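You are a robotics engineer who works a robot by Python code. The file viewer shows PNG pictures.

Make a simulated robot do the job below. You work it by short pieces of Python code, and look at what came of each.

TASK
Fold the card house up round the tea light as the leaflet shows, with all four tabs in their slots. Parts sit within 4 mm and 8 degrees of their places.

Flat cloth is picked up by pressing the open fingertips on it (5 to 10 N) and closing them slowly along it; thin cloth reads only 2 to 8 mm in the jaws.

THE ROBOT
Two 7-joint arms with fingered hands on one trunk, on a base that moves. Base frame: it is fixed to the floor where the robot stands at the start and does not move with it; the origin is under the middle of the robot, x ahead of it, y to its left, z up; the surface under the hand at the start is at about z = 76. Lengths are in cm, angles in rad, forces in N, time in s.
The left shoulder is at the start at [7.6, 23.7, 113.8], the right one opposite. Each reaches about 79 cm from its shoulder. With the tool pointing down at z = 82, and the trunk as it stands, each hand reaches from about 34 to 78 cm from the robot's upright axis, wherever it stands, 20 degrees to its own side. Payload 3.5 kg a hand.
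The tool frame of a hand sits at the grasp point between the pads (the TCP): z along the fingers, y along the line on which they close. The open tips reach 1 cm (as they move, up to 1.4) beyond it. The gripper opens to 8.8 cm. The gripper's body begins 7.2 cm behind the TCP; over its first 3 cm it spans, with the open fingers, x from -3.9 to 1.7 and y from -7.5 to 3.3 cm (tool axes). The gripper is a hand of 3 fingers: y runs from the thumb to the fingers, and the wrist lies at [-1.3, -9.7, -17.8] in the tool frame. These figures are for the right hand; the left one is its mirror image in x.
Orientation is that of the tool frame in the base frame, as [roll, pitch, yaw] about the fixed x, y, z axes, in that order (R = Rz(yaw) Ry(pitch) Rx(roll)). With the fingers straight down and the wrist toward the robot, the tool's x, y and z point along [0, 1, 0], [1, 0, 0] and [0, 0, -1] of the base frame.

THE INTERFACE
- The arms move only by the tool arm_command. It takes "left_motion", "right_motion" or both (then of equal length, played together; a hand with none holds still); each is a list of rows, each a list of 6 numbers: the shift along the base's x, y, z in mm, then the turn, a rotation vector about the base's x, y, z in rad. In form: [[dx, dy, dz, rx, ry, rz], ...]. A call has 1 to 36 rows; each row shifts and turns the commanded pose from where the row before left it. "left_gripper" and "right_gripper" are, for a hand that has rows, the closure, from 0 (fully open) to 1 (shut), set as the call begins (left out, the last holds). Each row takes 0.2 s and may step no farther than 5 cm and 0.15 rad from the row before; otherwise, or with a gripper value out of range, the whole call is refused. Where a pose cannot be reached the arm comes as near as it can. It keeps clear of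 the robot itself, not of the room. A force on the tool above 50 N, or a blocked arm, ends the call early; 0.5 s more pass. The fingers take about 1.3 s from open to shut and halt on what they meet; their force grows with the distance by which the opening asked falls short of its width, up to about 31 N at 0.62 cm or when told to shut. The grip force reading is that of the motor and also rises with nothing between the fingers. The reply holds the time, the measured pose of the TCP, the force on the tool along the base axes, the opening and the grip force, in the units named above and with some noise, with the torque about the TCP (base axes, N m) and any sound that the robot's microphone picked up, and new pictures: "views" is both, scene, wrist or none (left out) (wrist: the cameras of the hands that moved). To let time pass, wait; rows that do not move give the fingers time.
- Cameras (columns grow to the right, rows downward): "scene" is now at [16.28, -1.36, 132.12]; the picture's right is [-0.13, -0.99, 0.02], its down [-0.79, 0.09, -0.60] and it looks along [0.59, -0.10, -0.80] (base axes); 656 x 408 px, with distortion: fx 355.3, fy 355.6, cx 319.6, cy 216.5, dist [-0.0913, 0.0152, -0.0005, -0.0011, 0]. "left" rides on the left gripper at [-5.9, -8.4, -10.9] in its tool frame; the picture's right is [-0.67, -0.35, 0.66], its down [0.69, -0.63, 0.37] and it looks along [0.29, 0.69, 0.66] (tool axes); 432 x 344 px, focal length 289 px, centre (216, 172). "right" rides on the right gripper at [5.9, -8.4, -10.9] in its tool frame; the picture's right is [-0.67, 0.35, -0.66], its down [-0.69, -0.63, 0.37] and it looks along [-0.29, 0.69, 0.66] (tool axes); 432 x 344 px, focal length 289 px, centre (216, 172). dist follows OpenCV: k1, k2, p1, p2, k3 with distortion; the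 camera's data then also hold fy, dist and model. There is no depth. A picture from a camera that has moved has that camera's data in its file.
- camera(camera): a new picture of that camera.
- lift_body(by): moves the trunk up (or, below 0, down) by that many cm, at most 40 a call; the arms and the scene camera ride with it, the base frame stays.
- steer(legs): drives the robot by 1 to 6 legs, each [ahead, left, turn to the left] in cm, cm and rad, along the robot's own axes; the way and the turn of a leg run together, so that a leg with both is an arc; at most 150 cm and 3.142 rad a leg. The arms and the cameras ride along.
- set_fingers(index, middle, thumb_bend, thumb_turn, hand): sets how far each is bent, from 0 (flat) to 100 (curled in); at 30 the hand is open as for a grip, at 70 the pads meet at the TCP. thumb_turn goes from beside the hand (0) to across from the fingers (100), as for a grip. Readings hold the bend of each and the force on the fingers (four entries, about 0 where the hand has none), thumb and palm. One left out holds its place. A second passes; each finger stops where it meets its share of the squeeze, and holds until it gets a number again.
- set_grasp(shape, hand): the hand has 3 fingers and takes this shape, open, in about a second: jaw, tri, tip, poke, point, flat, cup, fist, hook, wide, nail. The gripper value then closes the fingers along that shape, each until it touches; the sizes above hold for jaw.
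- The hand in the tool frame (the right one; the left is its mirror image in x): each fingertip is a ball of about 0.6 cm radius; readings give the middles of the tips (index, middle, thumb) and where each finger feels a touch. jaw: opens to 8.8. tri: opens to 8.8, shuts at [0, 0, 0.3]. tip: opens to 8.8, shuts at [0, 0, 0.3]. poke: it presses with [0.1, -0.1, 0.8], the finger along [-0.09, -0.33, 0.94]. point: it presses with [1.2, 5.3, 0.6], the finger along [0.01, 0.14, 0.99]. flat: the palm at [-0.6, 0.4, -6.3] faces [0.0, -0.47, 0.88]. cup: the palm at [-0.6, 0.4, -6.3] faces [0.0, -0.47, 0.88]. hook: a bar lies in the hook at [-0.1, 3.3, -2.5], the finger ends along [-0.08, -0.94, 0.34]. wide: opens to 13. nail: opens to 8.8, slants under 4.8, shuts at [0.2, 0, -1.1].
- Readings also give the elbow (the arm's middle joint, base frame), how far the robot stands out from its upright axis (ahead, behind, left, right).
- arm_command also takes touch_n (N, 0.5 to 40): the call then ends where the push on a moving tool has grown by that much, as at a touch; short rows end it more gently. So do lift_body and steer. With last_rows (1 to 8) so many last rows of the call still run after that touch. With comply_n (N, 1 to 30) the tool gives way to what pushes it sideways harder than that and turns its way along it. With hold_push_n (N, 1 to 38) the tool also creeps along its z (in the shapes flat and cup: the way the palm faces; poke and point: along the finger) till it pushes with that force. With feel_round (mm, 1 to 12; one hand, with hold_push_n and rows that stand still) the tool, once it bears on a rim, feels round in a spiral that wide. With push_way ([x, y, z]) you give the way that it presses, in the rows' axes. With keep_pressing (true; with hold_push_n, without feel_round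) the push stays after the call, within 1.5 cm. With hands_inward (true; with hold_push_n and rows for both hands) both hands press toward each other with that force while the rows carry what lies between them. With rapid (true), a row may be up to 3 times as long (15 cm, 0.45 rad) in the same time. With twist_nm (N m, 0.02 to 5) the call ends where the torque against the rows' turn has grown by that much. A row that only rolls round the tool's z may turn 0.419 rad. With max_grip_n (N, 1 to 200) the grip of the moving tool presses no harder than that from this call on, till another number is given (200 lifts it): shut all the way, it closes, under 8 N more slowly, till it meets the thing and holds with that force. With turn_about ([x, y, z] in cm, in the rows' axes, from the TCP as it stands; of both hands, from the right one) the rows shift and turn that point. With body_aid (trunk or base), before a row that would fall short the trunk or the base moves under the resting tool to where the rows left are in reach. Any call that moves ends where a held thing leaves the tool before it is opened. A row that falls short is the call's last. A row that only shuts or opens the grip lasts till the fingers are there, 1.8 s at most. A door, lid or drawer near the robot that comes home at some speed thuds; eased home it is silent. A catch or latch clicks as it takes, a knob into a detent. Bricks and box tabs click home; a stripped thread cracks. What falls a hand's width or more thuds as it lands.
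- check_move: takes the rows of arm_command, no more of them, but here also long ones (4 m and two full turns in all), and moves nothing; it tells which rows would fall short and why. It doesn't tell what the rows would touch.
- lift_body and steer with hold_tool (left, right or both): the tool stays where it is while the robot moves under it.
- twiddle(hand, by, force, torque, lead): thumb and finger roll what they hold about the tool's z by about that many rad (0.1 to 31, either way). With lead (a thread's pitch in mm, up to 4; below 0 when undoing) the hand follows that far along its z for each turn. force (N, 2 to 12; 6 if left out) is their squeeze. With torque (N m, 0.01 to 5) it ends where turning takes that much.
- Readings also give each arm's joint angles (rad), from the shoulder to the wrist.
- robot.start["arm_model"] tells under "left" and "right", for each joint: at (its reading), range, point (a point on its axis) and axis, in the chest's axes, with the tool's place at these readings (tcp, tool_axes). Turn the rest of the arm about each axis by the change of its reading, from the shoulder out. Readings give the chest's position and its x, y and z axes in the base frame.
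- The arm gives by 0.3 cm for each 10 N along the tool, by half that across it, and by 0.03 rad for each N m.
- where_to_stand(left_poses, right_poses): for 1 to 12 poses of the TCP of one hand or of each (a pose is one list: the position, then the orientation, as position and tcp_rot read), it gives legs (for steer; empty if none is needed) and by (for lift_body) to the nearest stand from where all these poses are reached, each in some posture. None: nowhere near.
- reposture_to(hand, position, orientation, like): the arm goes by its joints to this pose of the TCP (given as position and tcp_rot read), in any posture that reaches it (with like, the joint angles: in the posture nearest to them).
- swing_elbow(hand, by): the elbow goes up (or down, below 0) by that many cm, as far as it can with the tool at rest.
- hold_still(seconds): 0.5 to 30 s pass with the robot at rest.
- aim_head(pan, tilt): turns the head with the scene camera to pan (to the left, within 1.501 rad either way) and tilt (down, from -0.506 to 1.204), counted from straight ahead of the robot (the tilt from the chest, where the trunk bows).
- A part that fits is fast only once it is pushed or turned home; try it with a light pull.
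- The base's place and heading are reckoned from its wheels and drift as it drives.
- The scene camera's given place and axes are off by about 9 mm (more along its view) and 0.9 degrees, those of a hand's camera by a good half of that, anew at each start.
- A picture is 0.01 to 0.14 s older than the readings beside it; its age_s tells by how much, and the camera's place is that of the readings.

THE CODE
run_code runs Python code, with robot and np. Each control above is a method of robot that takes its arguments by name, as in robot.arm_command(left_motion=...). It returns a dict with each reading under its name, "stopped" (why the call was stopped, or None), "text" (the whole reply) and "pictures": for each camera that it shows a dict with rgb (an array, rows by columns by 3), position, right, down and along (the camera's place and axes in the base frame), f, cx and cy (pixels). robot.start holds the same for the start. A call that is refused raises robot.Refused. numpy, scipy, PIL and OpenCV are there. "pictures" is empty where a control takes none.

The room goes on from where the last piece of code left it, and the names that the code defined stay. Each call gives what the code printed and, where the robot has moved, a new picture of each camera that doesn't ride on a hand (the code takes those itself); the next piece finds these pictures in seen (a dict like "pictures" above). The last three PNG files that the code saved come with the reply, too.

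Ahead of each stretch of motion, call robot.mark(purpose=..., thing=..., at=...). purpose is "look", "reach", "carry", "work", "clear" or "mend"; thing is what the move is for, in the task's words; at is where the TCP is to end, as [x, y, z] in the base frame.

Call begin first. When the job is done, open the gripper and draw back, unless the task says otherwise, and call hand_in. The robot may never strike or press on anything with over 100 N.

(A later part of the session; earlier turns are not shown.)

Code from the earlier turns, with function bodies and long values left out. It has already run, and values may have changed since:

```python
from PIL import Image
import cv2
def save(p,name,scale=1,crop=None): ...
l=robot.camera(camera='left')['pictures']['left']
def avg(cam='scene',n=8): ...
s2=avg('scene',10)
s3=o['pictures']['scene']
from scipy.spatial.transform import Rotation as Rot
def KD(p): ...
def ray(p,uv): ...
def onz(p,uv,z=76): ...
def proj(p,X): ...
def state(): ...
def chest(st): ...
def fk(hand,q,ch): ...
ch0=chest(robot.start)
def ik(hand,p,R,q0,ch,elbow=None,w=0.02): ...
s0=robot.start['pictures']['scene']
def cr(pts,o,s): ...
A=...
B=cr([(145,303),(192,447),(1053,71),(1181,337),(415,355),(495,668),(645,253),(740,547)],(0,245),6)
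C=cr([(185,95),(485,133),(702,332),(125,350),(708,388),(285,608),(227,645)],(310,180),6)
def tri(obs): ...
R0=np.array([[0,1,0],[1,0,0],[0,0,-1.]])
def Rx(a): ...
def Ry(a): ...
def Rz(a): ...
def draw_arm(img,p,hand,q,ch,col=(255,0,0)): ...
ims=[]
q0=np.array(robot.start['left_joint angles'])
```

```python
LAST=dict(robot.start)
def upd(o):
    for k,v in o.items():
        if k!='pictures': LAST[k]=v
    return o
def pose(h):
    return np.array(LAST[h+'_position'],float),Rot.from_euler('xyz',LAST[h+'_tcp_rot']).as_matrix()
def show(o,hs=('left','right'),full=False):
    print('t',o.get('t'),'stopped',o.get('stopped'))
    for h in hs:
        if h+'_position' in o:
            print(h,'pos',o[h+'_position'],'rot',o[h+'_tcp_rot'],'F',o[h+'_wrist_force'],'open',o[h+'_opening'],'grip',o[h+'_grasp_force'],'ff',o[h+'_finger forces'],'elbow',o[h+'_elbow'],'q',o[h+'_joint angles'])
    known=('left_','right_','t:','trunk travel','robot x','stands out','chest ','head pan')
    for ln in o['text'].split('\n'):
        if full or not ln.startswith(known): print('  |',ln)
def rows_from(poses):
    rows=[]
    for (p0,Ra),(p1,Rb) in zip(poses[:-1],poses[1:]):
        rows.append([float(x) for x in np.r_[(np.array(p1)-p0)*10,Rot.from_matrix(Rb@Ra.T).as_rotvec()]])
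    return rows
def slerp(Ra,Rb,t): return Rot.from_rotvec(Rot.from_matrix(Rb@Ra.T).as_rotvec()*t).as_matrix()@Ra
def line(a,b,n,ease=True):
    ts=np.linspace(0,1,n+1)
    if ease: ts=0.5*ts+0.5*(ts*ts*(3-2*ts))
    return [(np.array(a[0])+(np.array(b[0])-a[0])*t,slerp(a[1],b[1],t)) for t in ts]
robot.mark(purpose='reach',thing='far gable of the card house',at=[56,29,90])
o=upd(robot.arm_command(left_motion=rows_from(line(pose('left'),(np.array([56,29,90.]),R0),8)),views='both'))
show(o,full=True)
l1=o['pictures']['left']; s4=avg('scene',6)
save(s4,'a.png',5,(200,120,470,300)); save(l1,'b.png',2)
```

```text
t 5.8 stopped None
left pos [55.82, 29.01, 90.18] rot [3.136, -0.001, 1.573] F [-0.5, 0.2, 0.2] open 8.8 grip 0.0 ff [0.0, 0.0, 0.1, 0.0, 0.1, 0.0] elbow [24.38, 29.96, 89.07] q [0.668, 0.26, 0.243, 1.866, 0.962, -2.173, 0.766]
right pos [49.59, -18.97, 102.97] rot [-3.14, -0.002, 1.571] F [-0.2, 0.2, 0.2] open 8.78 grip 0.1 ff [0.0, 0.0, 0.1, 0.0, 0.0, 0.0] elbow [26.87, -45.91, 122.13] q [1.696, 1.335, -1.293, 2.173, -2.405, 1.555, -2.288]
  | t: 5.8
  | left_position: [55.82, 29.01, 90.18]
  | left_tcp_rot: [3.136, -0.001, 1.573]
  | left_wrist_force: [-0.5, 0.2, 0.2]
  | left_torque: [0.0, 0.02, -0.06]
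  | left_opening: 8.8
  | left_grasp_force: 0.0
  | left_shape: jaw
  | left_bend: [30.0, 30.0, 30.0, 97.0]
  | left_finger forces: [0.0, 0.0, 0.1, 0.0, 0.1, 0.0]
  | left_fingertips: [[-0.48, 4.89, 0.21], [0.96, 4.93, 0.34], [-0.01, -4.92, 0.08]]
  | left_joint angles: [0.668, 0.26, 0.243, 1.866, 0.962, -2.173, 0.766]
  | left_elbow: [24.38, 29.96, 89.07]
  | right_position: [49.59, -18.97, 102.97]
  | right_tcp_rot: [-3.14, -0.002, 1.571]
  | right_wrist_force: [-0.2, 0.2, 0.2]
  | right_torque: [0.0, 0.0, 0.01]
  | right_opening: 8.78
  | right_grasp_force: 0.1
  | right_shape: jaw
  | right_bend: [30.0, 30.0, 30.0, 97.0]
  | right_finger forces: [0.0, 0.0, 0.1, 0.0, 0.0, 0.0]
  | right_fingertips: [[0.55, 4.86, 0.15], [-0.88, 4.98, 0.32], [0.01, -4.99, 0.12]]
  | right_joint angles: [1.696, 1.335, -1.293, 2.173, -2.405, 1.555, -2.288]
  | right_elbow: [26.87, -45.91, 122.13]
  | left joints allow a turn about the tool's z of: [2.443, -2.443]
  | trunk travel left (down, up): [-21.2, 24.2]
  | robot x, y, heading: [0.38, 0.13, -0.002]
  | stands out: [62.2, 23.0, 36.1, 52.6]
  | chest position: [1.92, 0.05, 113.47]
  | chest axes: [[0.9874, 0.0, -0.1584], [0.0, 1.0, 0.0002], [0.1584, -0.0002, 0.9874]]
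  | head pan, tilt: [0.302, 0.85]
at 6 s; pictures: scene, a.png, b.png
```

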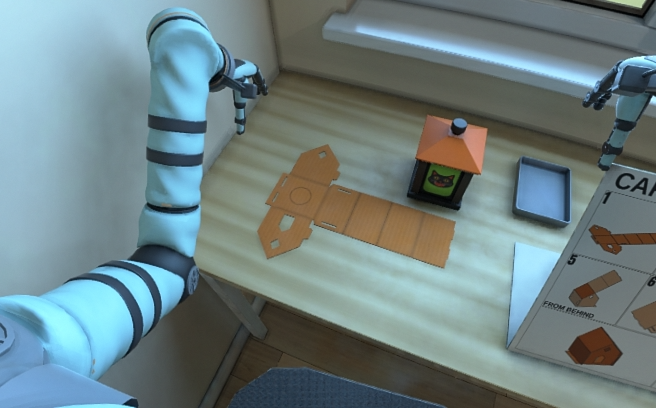

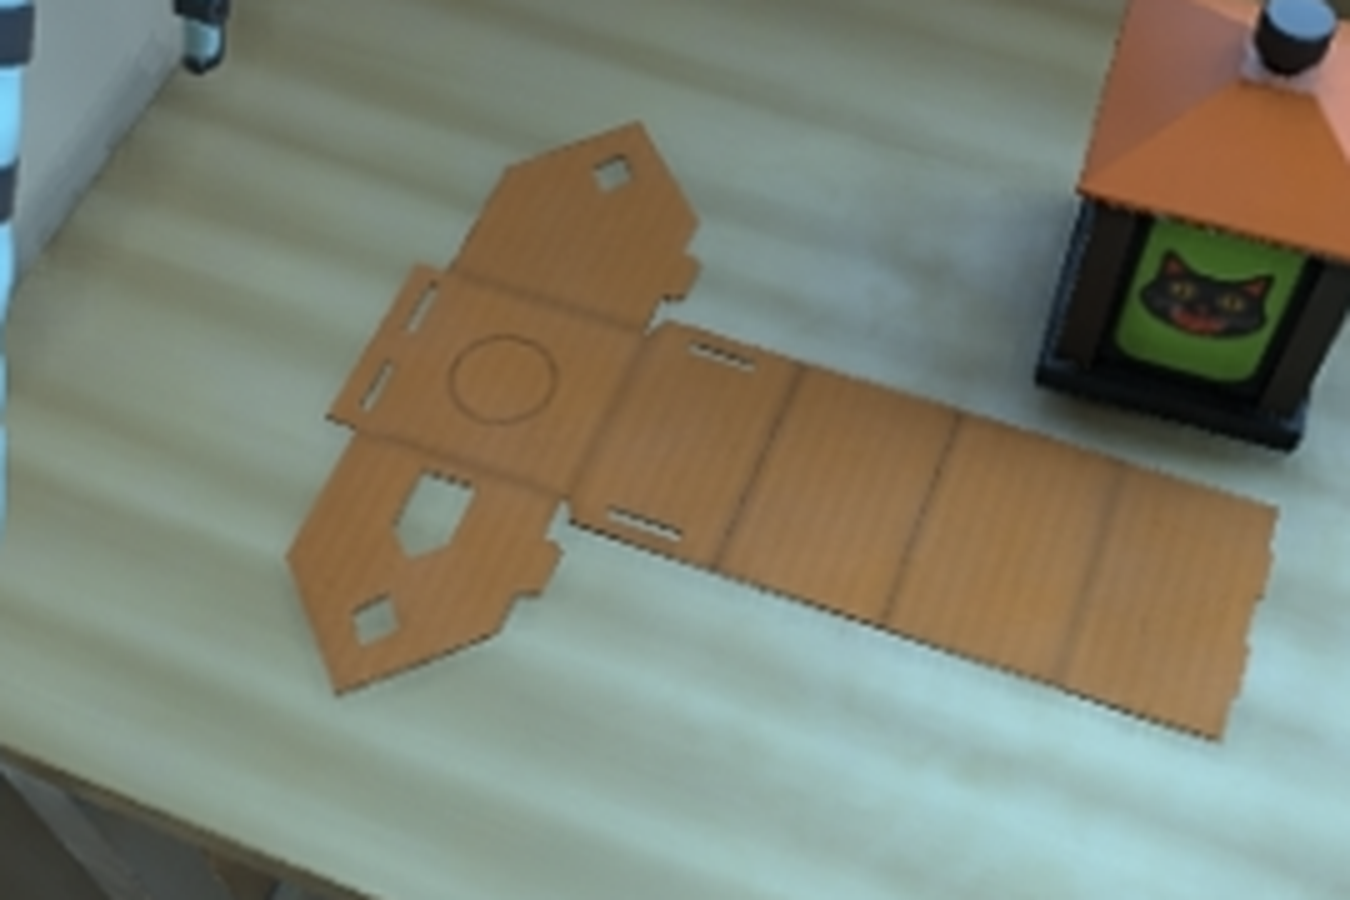

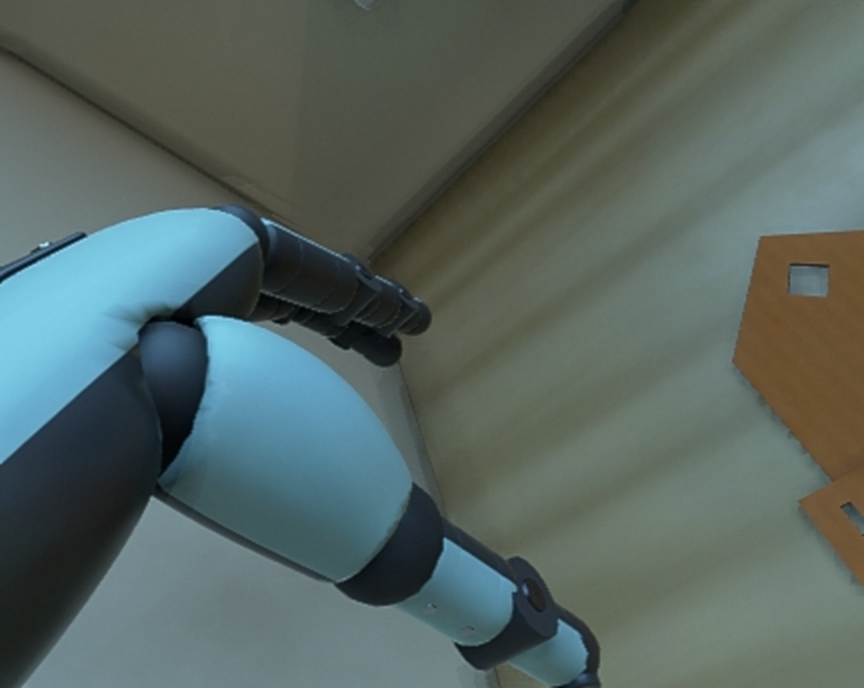

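```python
r=avg('right',6)
save(r,'a.png',8,(170,264,320,344))
save(s2,'b.png',6,(420,20,560,210))
print(onz(r,[[204,293],[270,333]],77))
```

```text
[[ 59.48 -36.91  77.  ]
 [ 61.52 -52.41  77.  ]]
at 6 s; pictures: a.png, b.png
```

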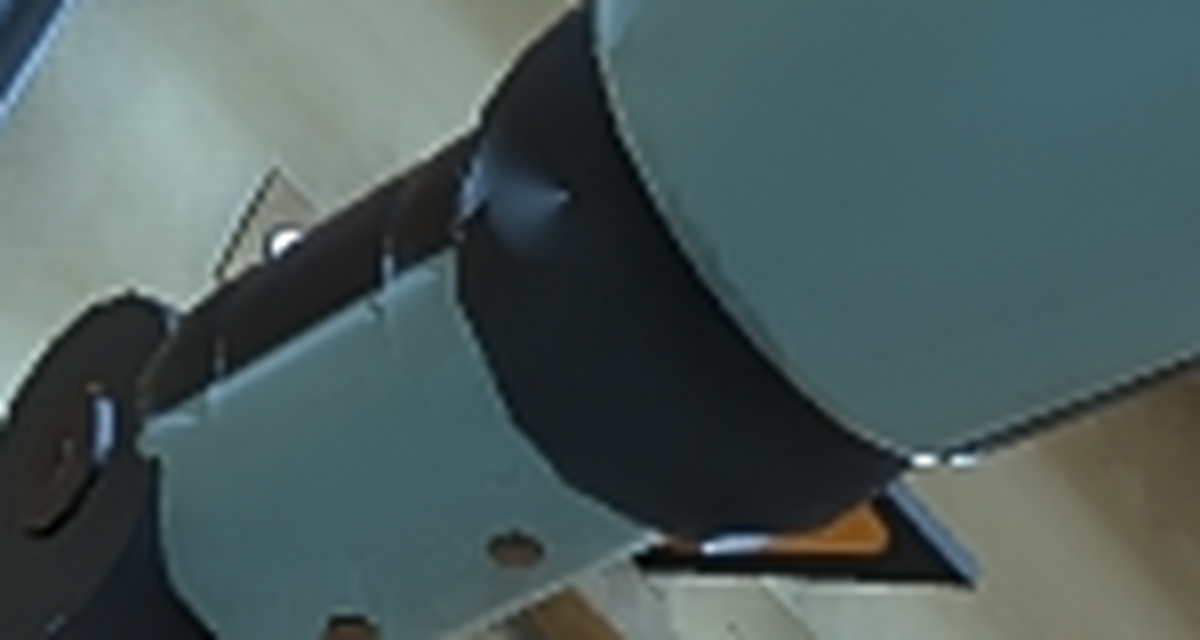

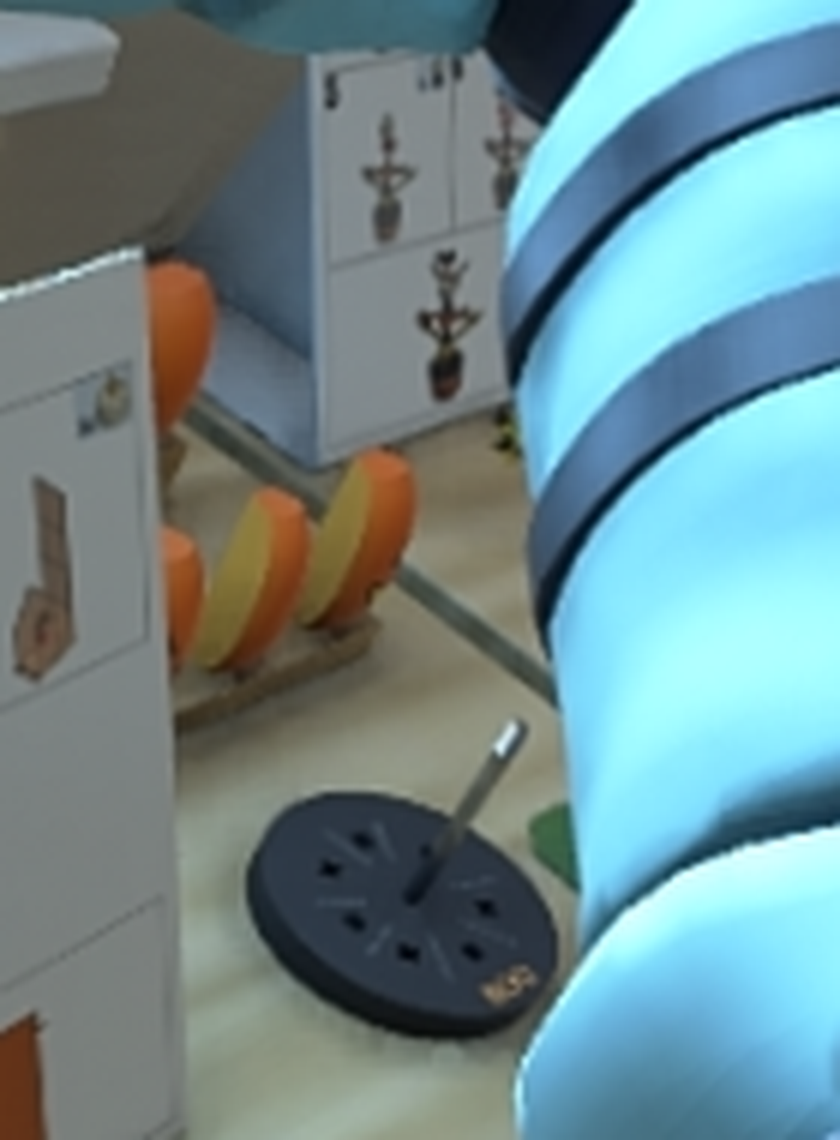

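```python
def ortho(p,x0,x1,y0,y1,z=76.2,s=10,interp=cv2.INTER_CUBIC):
    # image: up = +x, left = +y
    xs=x1-(np.arange(int((x1-x0)*s))+0.5)/s; ys=y1-(np.arange(int((y1-y0)*s))+0.5)/s
    X,Y=np.meshgrid(xs,ys,indexing='ij')
    P=np.stack([X,Y,np.full_like(X,z)],-1)-p['position']
    cz=P@p['along']; a=P@p['right']/cz; b=P@p['down']/cz
    K,D=KD(p); r2=a*a+b*b; k=1+D[0]*r2+D[1]*r2*r2
    u=K[0,0]*(a*k+2*D[2]*a*b+D[3]*(r2+2*a*a))+K[0,2]; v=K[1,1]*(b*k+D[2]*(r2+2*b*b)+2*D[3]*a*b)+K[1,2]
    u[(cz<1)|(r2>2.5)]=-100
    return cv2.remap(p['rgb'],u.astype(np.float32),v.astype(np.float32),interp)
ims=[ortho(p,25,90,-80,50,s=5) for p in [s4,s2,r,l]]
save(np.vstack([np.hstack(ims[:2]),np.hstack(ims[2:])]),'a.png')
save(s4,'b.png',8,(395,105,505,220))
save(r,'c.png',5,(0,20,140,220))
```

```text
at 6 s; pictures: a.png, b.png, c.png
```

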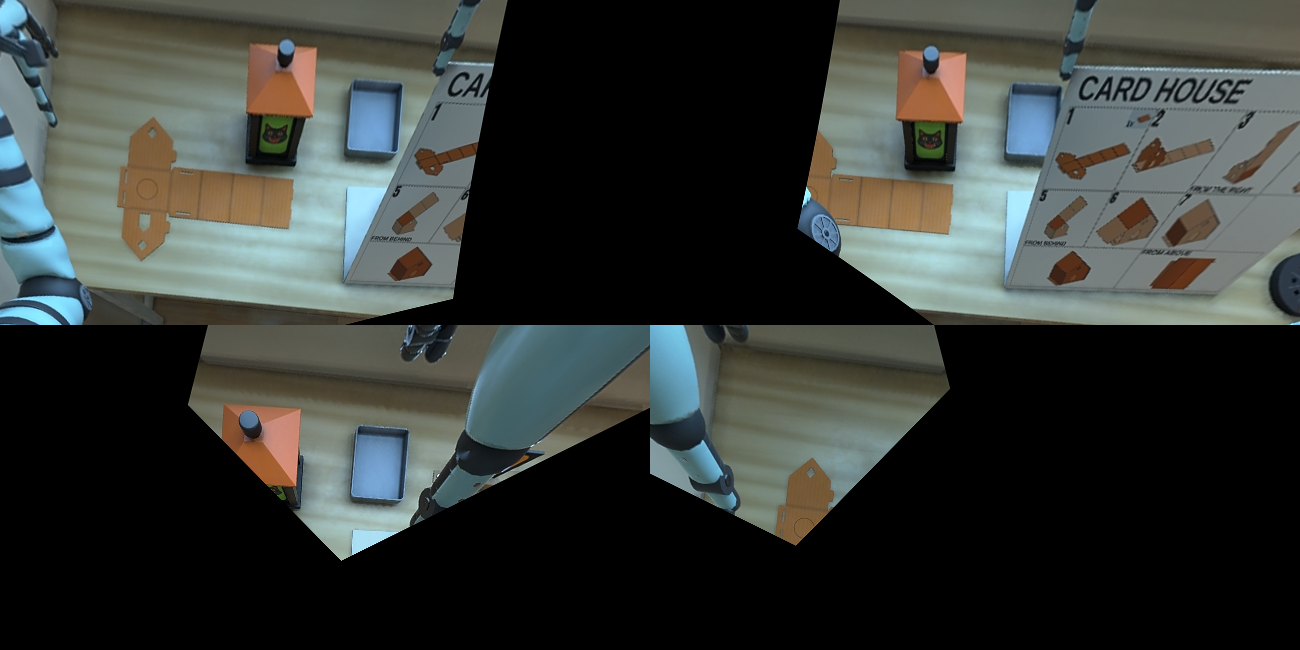

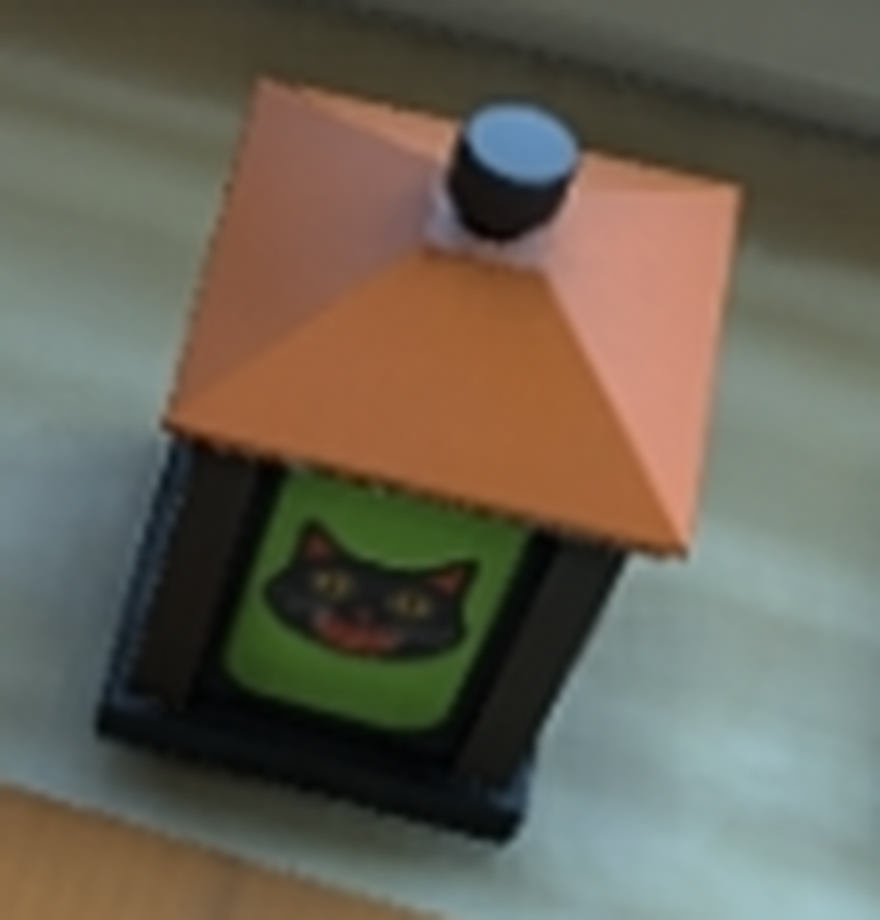

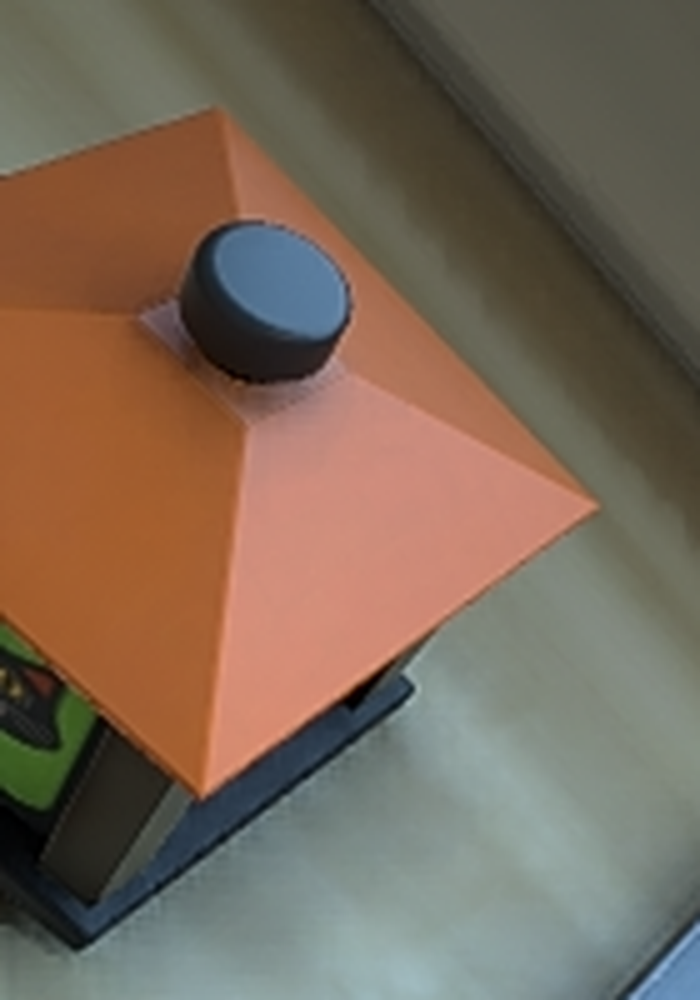

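```python
CAMN={'left':dict(p=np.array([-5.9,-8.4,-10.9]),M=np.array([[-0.67,-0.35,0.66],[0.69,-0.63,0.37],[0.29,0.69,0.66]]).T),
      'right':dict(p=np.array([5.9,-8.4,-10.9]),M=np.array([[-0.67,0.35,-0.66],[-0.69,-0.63,0.37],[-0.29,0.69,0.66]]).T)}
def fakecam(h,p,R,rgb):
    c=CAMN[h]; M=R@c['M']
    return dict(position=np.array(p)+R@c['p'],right=M[:,0],down=M[:,1],along=M[:,2],f=288.9,cx=216.,cy=172.,rgb=rgb)
mask=np.full((344,432,3),255,np.uint8)
cv2.fillPoly(mask,[np.array([[222,165],[340,115],[432,140],[432,344],[330,344],[295,320],[240,344],[142,344],[250,255],[300,195],[245,195]])],(60,60,60))
base=ortho(s2,25,90,-80,50,s=5)
ims=[]
for p,yaw in [([50,-12,106],-35),([50,-12,106],-55),([50,-12,106],-75),([48,-6,104],-70)]:
    R=Rz(yaw)@R0
    m=ortho(fakecam('right',p,R,mask),25,90,-80,50,s=5)
    ims.append((base*0.5+m*0.5).astype(np.uint8))
    q,e=ik('right',np.array(p,float),R,np.array(LAST['right_joint angles']),ch0); print(q,e,fk('right',q,ch0)[2][3])
save(np.vstack([np.hstack(ims[:2]),np.hstack(ims[2:])]),'a.png')
# leaflet top corner, assuming it lies on the plane leaning back from its foot
for z in (100,102,104,106,108): print(z,onz(s2,[[231,137],[444,62]],z).round(1).tolist(),onz(s4,[[613,164]],z).round(1).tolist())
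```

```text
[ 2.    0.94 -1.48  1.94 -2.52  2.11 -1.87] 0.00016272764726726855 [ 33.35 -34.92 126.65]
[ 2.06  0.84 -1.56  1.8  -2.5   2.3  -1.71] 0.00019545079802167896 [ 34.11 -31.68 127.75]
[ 2.1   0.74 -1.63  1.64 -2.44  2.46 -1.57] 0.00022586742872273842 [ 34.65 -28.87 128.18]
[ 2.09  0.59 -1.59  1.63 -2.44  2.45 -1.5 ] 0.0002348861538950759 [ 35.72 -24.48 127.04]
100 [[50.0, -22.9, 100.0], [48.7, -69.5, 100.0]] [[50.6, -21.7, 100.0]]
102 [[47.8, -21.9, 102.0], [46.6, -65.6, 102.0]] [[48.4, -20.2, 102.0]]
104 [[45.6, -20.8, 104.0], [44.4, -61.6, 104.0]] [[46.1, -18.6, 104.0]]
106 [[43.4, -19.7, 106.0], [42.3, -57.7, 106.0]] [[43.9, -17.1, 106.0]]
108 [[41.2, -18.7, 108.0], [40.2, -53.8, 108.0]] [[41.7, -15.5, 108.0]]
at 6 s; pictures: a.png
```

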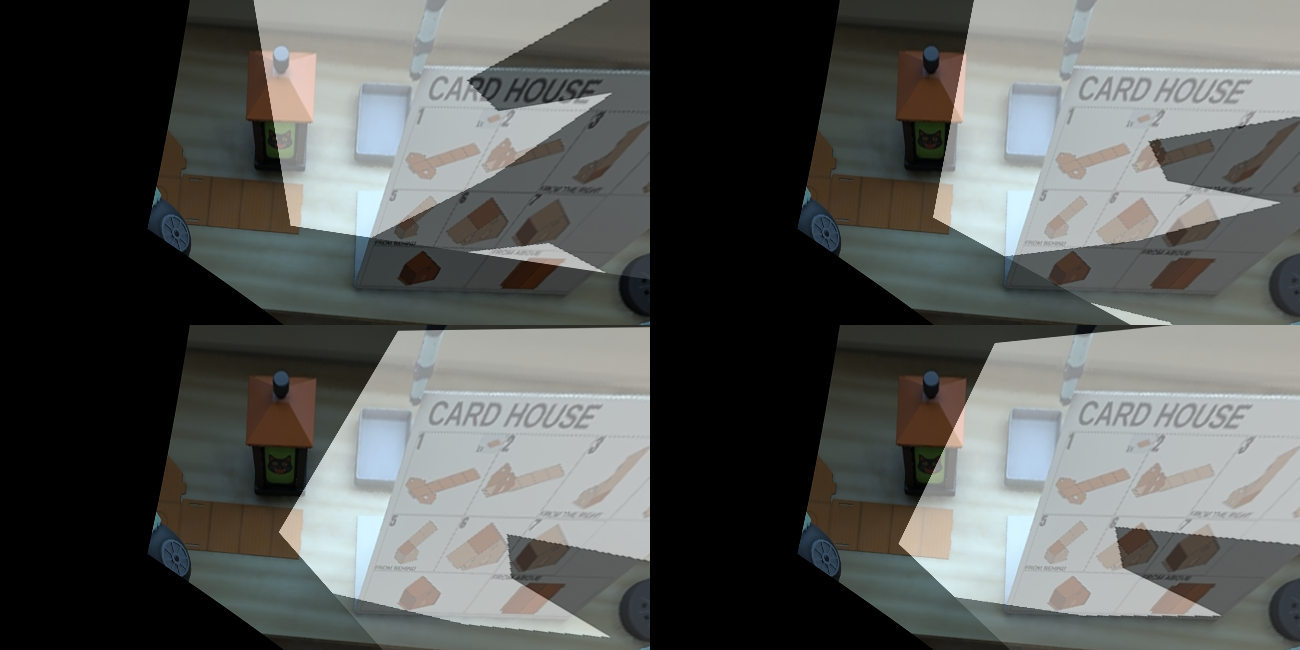

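```python
def spline(keys,n,ease=True):
    # keys: list of (p,R); smooth path through them
    from scipy.interpolate import PchipInterpolator,CubicSpline
    P=np.array([k[0] for k in keys],float)
    Rr=np.array([Rot.from_matrix(k[1]@keys[0][1].T).as_rotvec() for k in keys])
    d=np.linalg.norm(np.diff(P,axis=0),axis=1)+12*np.linalg.norm(np.diff(Rr,axis=0),axis=1)+1e-6
    s=np.r_[0,np.cumsum(d)]/d.sum()
    f=PchipInterpolator(s,np.c_[P,Rr])
    ts=np.linspace(0,1,n+1)
    if ease: ts=0.5*ts+0.5*(ts*ts*(3-2*ts))
    return [(v[:3],Rot.from_rotvec(v[3:]).as_matrix()@keys[0][1]) for v in f(ts)]
p0,Ra=pose('right')
path=spline([(p0,Ra),(p0+[0.3,4,1.5],Rz(-10)@Ra),(np.array([51,-10,106.]),Rz(-55)@R0)],10)
robot.mark(purpose='look',thing='tea light',at=[51,-10,106])
o=upd(robot.arm_command(right_motion=rows_from(path),views='both'))
show(o)
r1=avg('right',4); P_r1=pose('right')
save(r1,'a.png',3)
```

```text
t 8.9 stopped None
left pos [55.87, 29.14, 90.24] rot [3.136, -0.001, 1.573] F [-0.7, -0.3, -0.3] open 8.8 grip 0.1 ff [0.0, 0.1, 0.1, 0.0, 0.1, 0.0] elbow [24.39, 30.12, 89.21] q [0.67, 0.267, 0.237, 1.868, 0.97, -2.175, 0.775]
right pos [50.89, -10.05, 106.15] rot [-3.141, 0.004, 0.609] F [-0.8, -0.5, -0.3] open 8.79 grip 0.1 ff [0.1, 0.0, 0.1, 0.0, 0.0, 0.0] elbow [34.28, -29.42, 128.26] q [2.107, 0.77, -1.588, 1.73, -2.447, 2.278, -1.702]
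  | right joints allow a turn about the tool's z of: [4.712, -1.745]
at 9 s; pictures: scene, a.png
```

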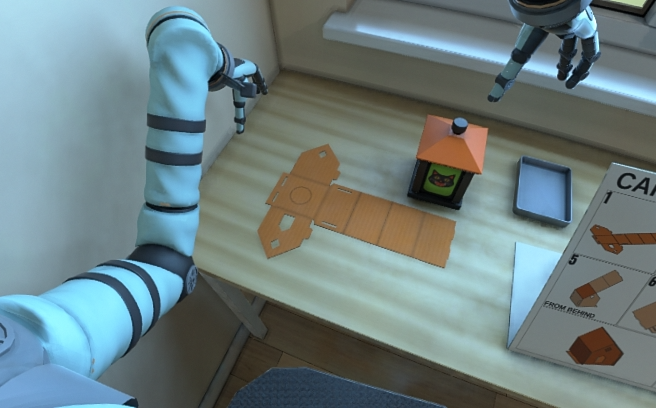

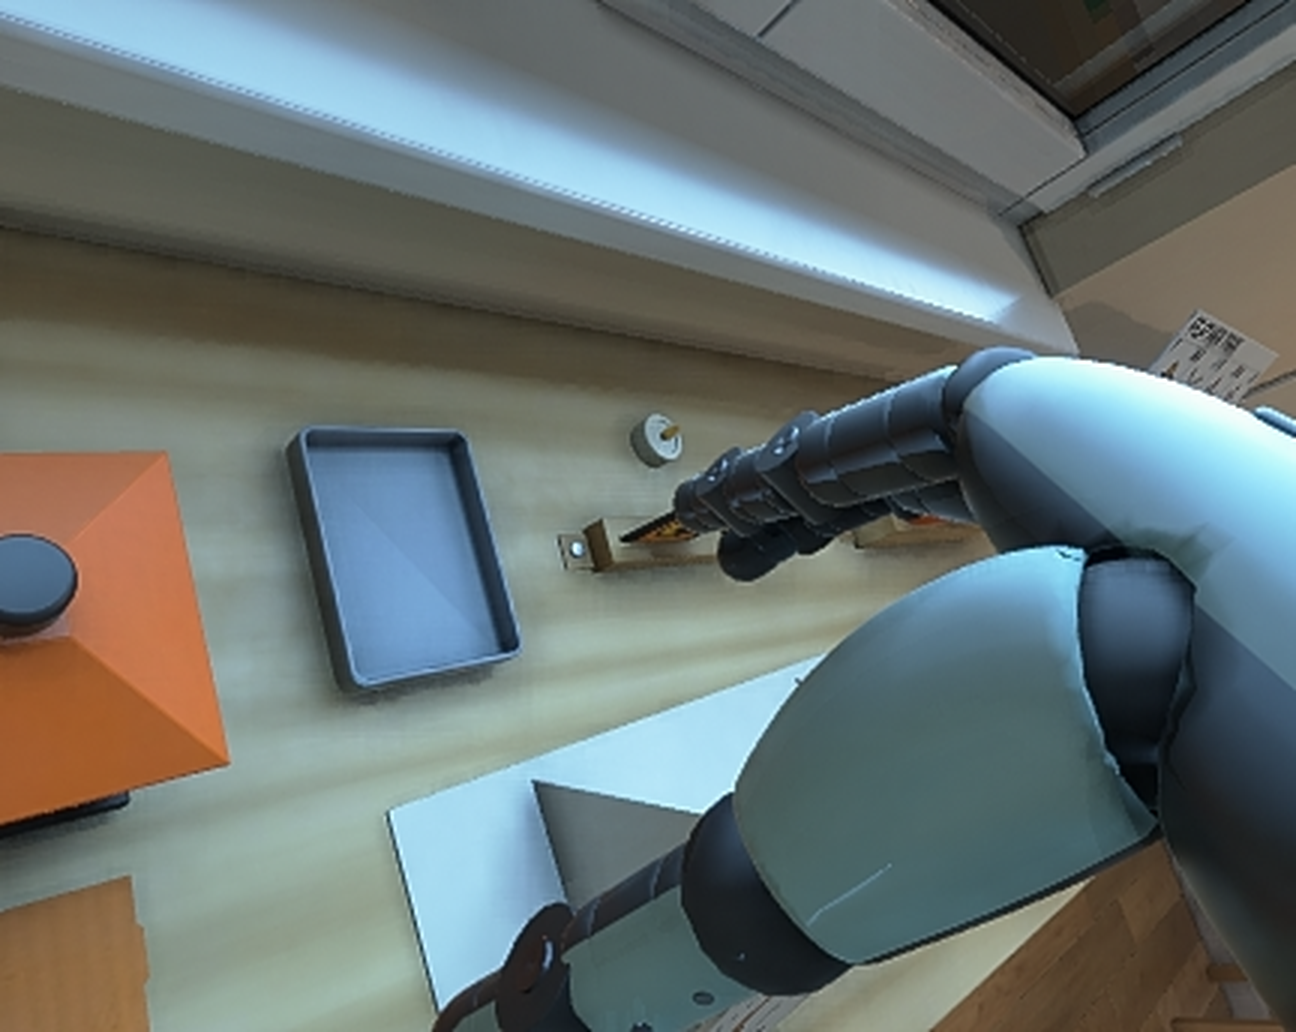

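```python
save(r1,'a.png',10,(175,125,295,205))
print('tea',onz(r1,[[220.5,146.5]],78),onz(r1,[[216,148]],76.2))
print('rack',onz(r1,[[186,178],[188,190],[200,190],[238,187]],76.2))
print('tray',onz(r1,[[100,143],[154,143],[173,218],[119,229]],78),onz(r,[[159,183],[200,225],[153,296],[99,248]],78))
print('back edge',onz(r1,[[0,75],[150,100],[280,123]],76.2))
save(ortho(r1,40,90,-80,10,s=14),'b.png')
```

```text
tea [[ 65.91 -47.57  78.  ]] [[ 66.34 -48.09  76.2 ]]
rack [[ 60.78 -36.55  76.2 ]
 [ 58.4  -36.01  76.2 ]
 [ 57.87 -38.98  76.2 ]
 [ 56.53 -50.44  76.2 ]]
tray [[ 68.2  -20.78  78.  ]
 [ 67.67 -30.56  78.  ]
 [ 54.03 -29.23  78.  ]
 [ 54.8  -19.66  78.  ]] [[ 68.13 -21.01  78.  ]
 [ 67.53 -30.59  78.  ]
 [ 54.23 -29.22  78.  ]
 [ 54.84 -19.83  78.  ]]
back edge [[ 79.85 -10.67  76.2 ]
 [ 77.61 -34.49  76.2 ]
 [ 72.68 -81.43  76.2 ]]
at 9 s; pictures: a.png, b.png
```

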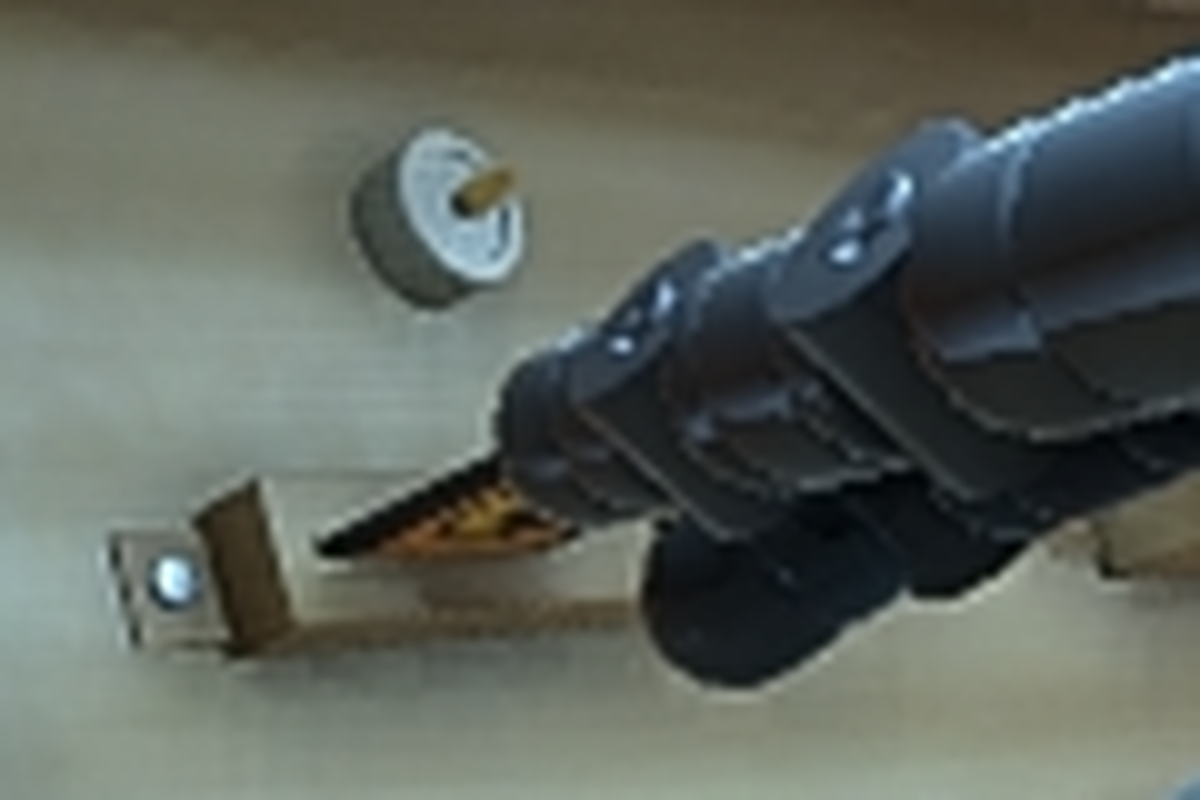

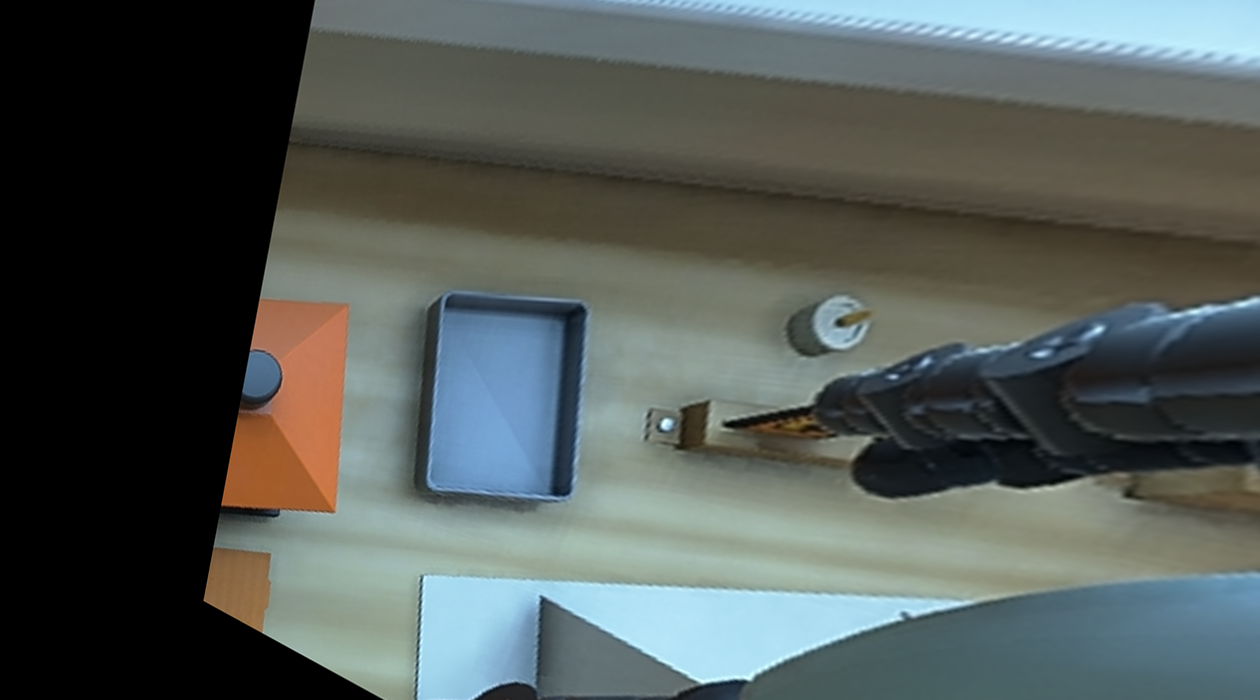

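```python
s5=avg('scene',10); S5=dict(LAST)
def tips(st,h):
    p=np.array(st[h+'_position']); R=Rot.from_euler('xyz',st[h+'_tcp_rot']).as_matrix()
    return p+np.array(st[h+'_fingertips'])@R.T
def mark(p,uvs,crop,s,name=None,r=None,gain=1.0):
    im=np.array(Image.fromarray(np.clip(p['rgb']*gain,0,255).astype(np.uint8)).crop(crop).resize((int((crop[2]-crop[0])*s),int((crop[3]-crop[1])*s)),Image.BICUBIC))
    for i,u in enumerate(uvs):
        c=(np.array(u)-crop[:2]+0.5)*s-0.5
        cv2.circle(im,(int(round(c[0])),int(round(c[1]))),2,(255,0,0),-1)
        if r is not None: cv2.circle(im,(int(round(c[0])),int(round(c[1]))),int(r[i]*s),(255,0,0),1)
    if name: save(im,name)
    return im
def tipmark(p,X,crop,s,gain=1.3):
    d=(X-p['position'])@p['along']
    return mark(p,proj(p,X),crop,s,r=0.6*p['f']/d,gain=gain)
a=tipmark(s5,tips(S5,'left'),(220,70,290,140),8)
b=tipmark(s5,tips(S5,'right'),(475,50,605,120),8)
save(np.hstack([a,b]),'a.png')
l1=avg('left',6)
a=tipmark(l1,tips(S5,'left'),(150,120,250,220),6); a2=tipmark(l1,tips(S5,'left'),(250,284,350,384),6)
b=tipmark(r1,tips(S5,'right'),(200,130,300,230),6)
save(np.hstack([a,a2,b]),'b.png')
save(ortho(s5,34,70,-14,30,s=30),'c.png')
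```

```text
at 9 s; pictures: a.png, b.png, c.png
```

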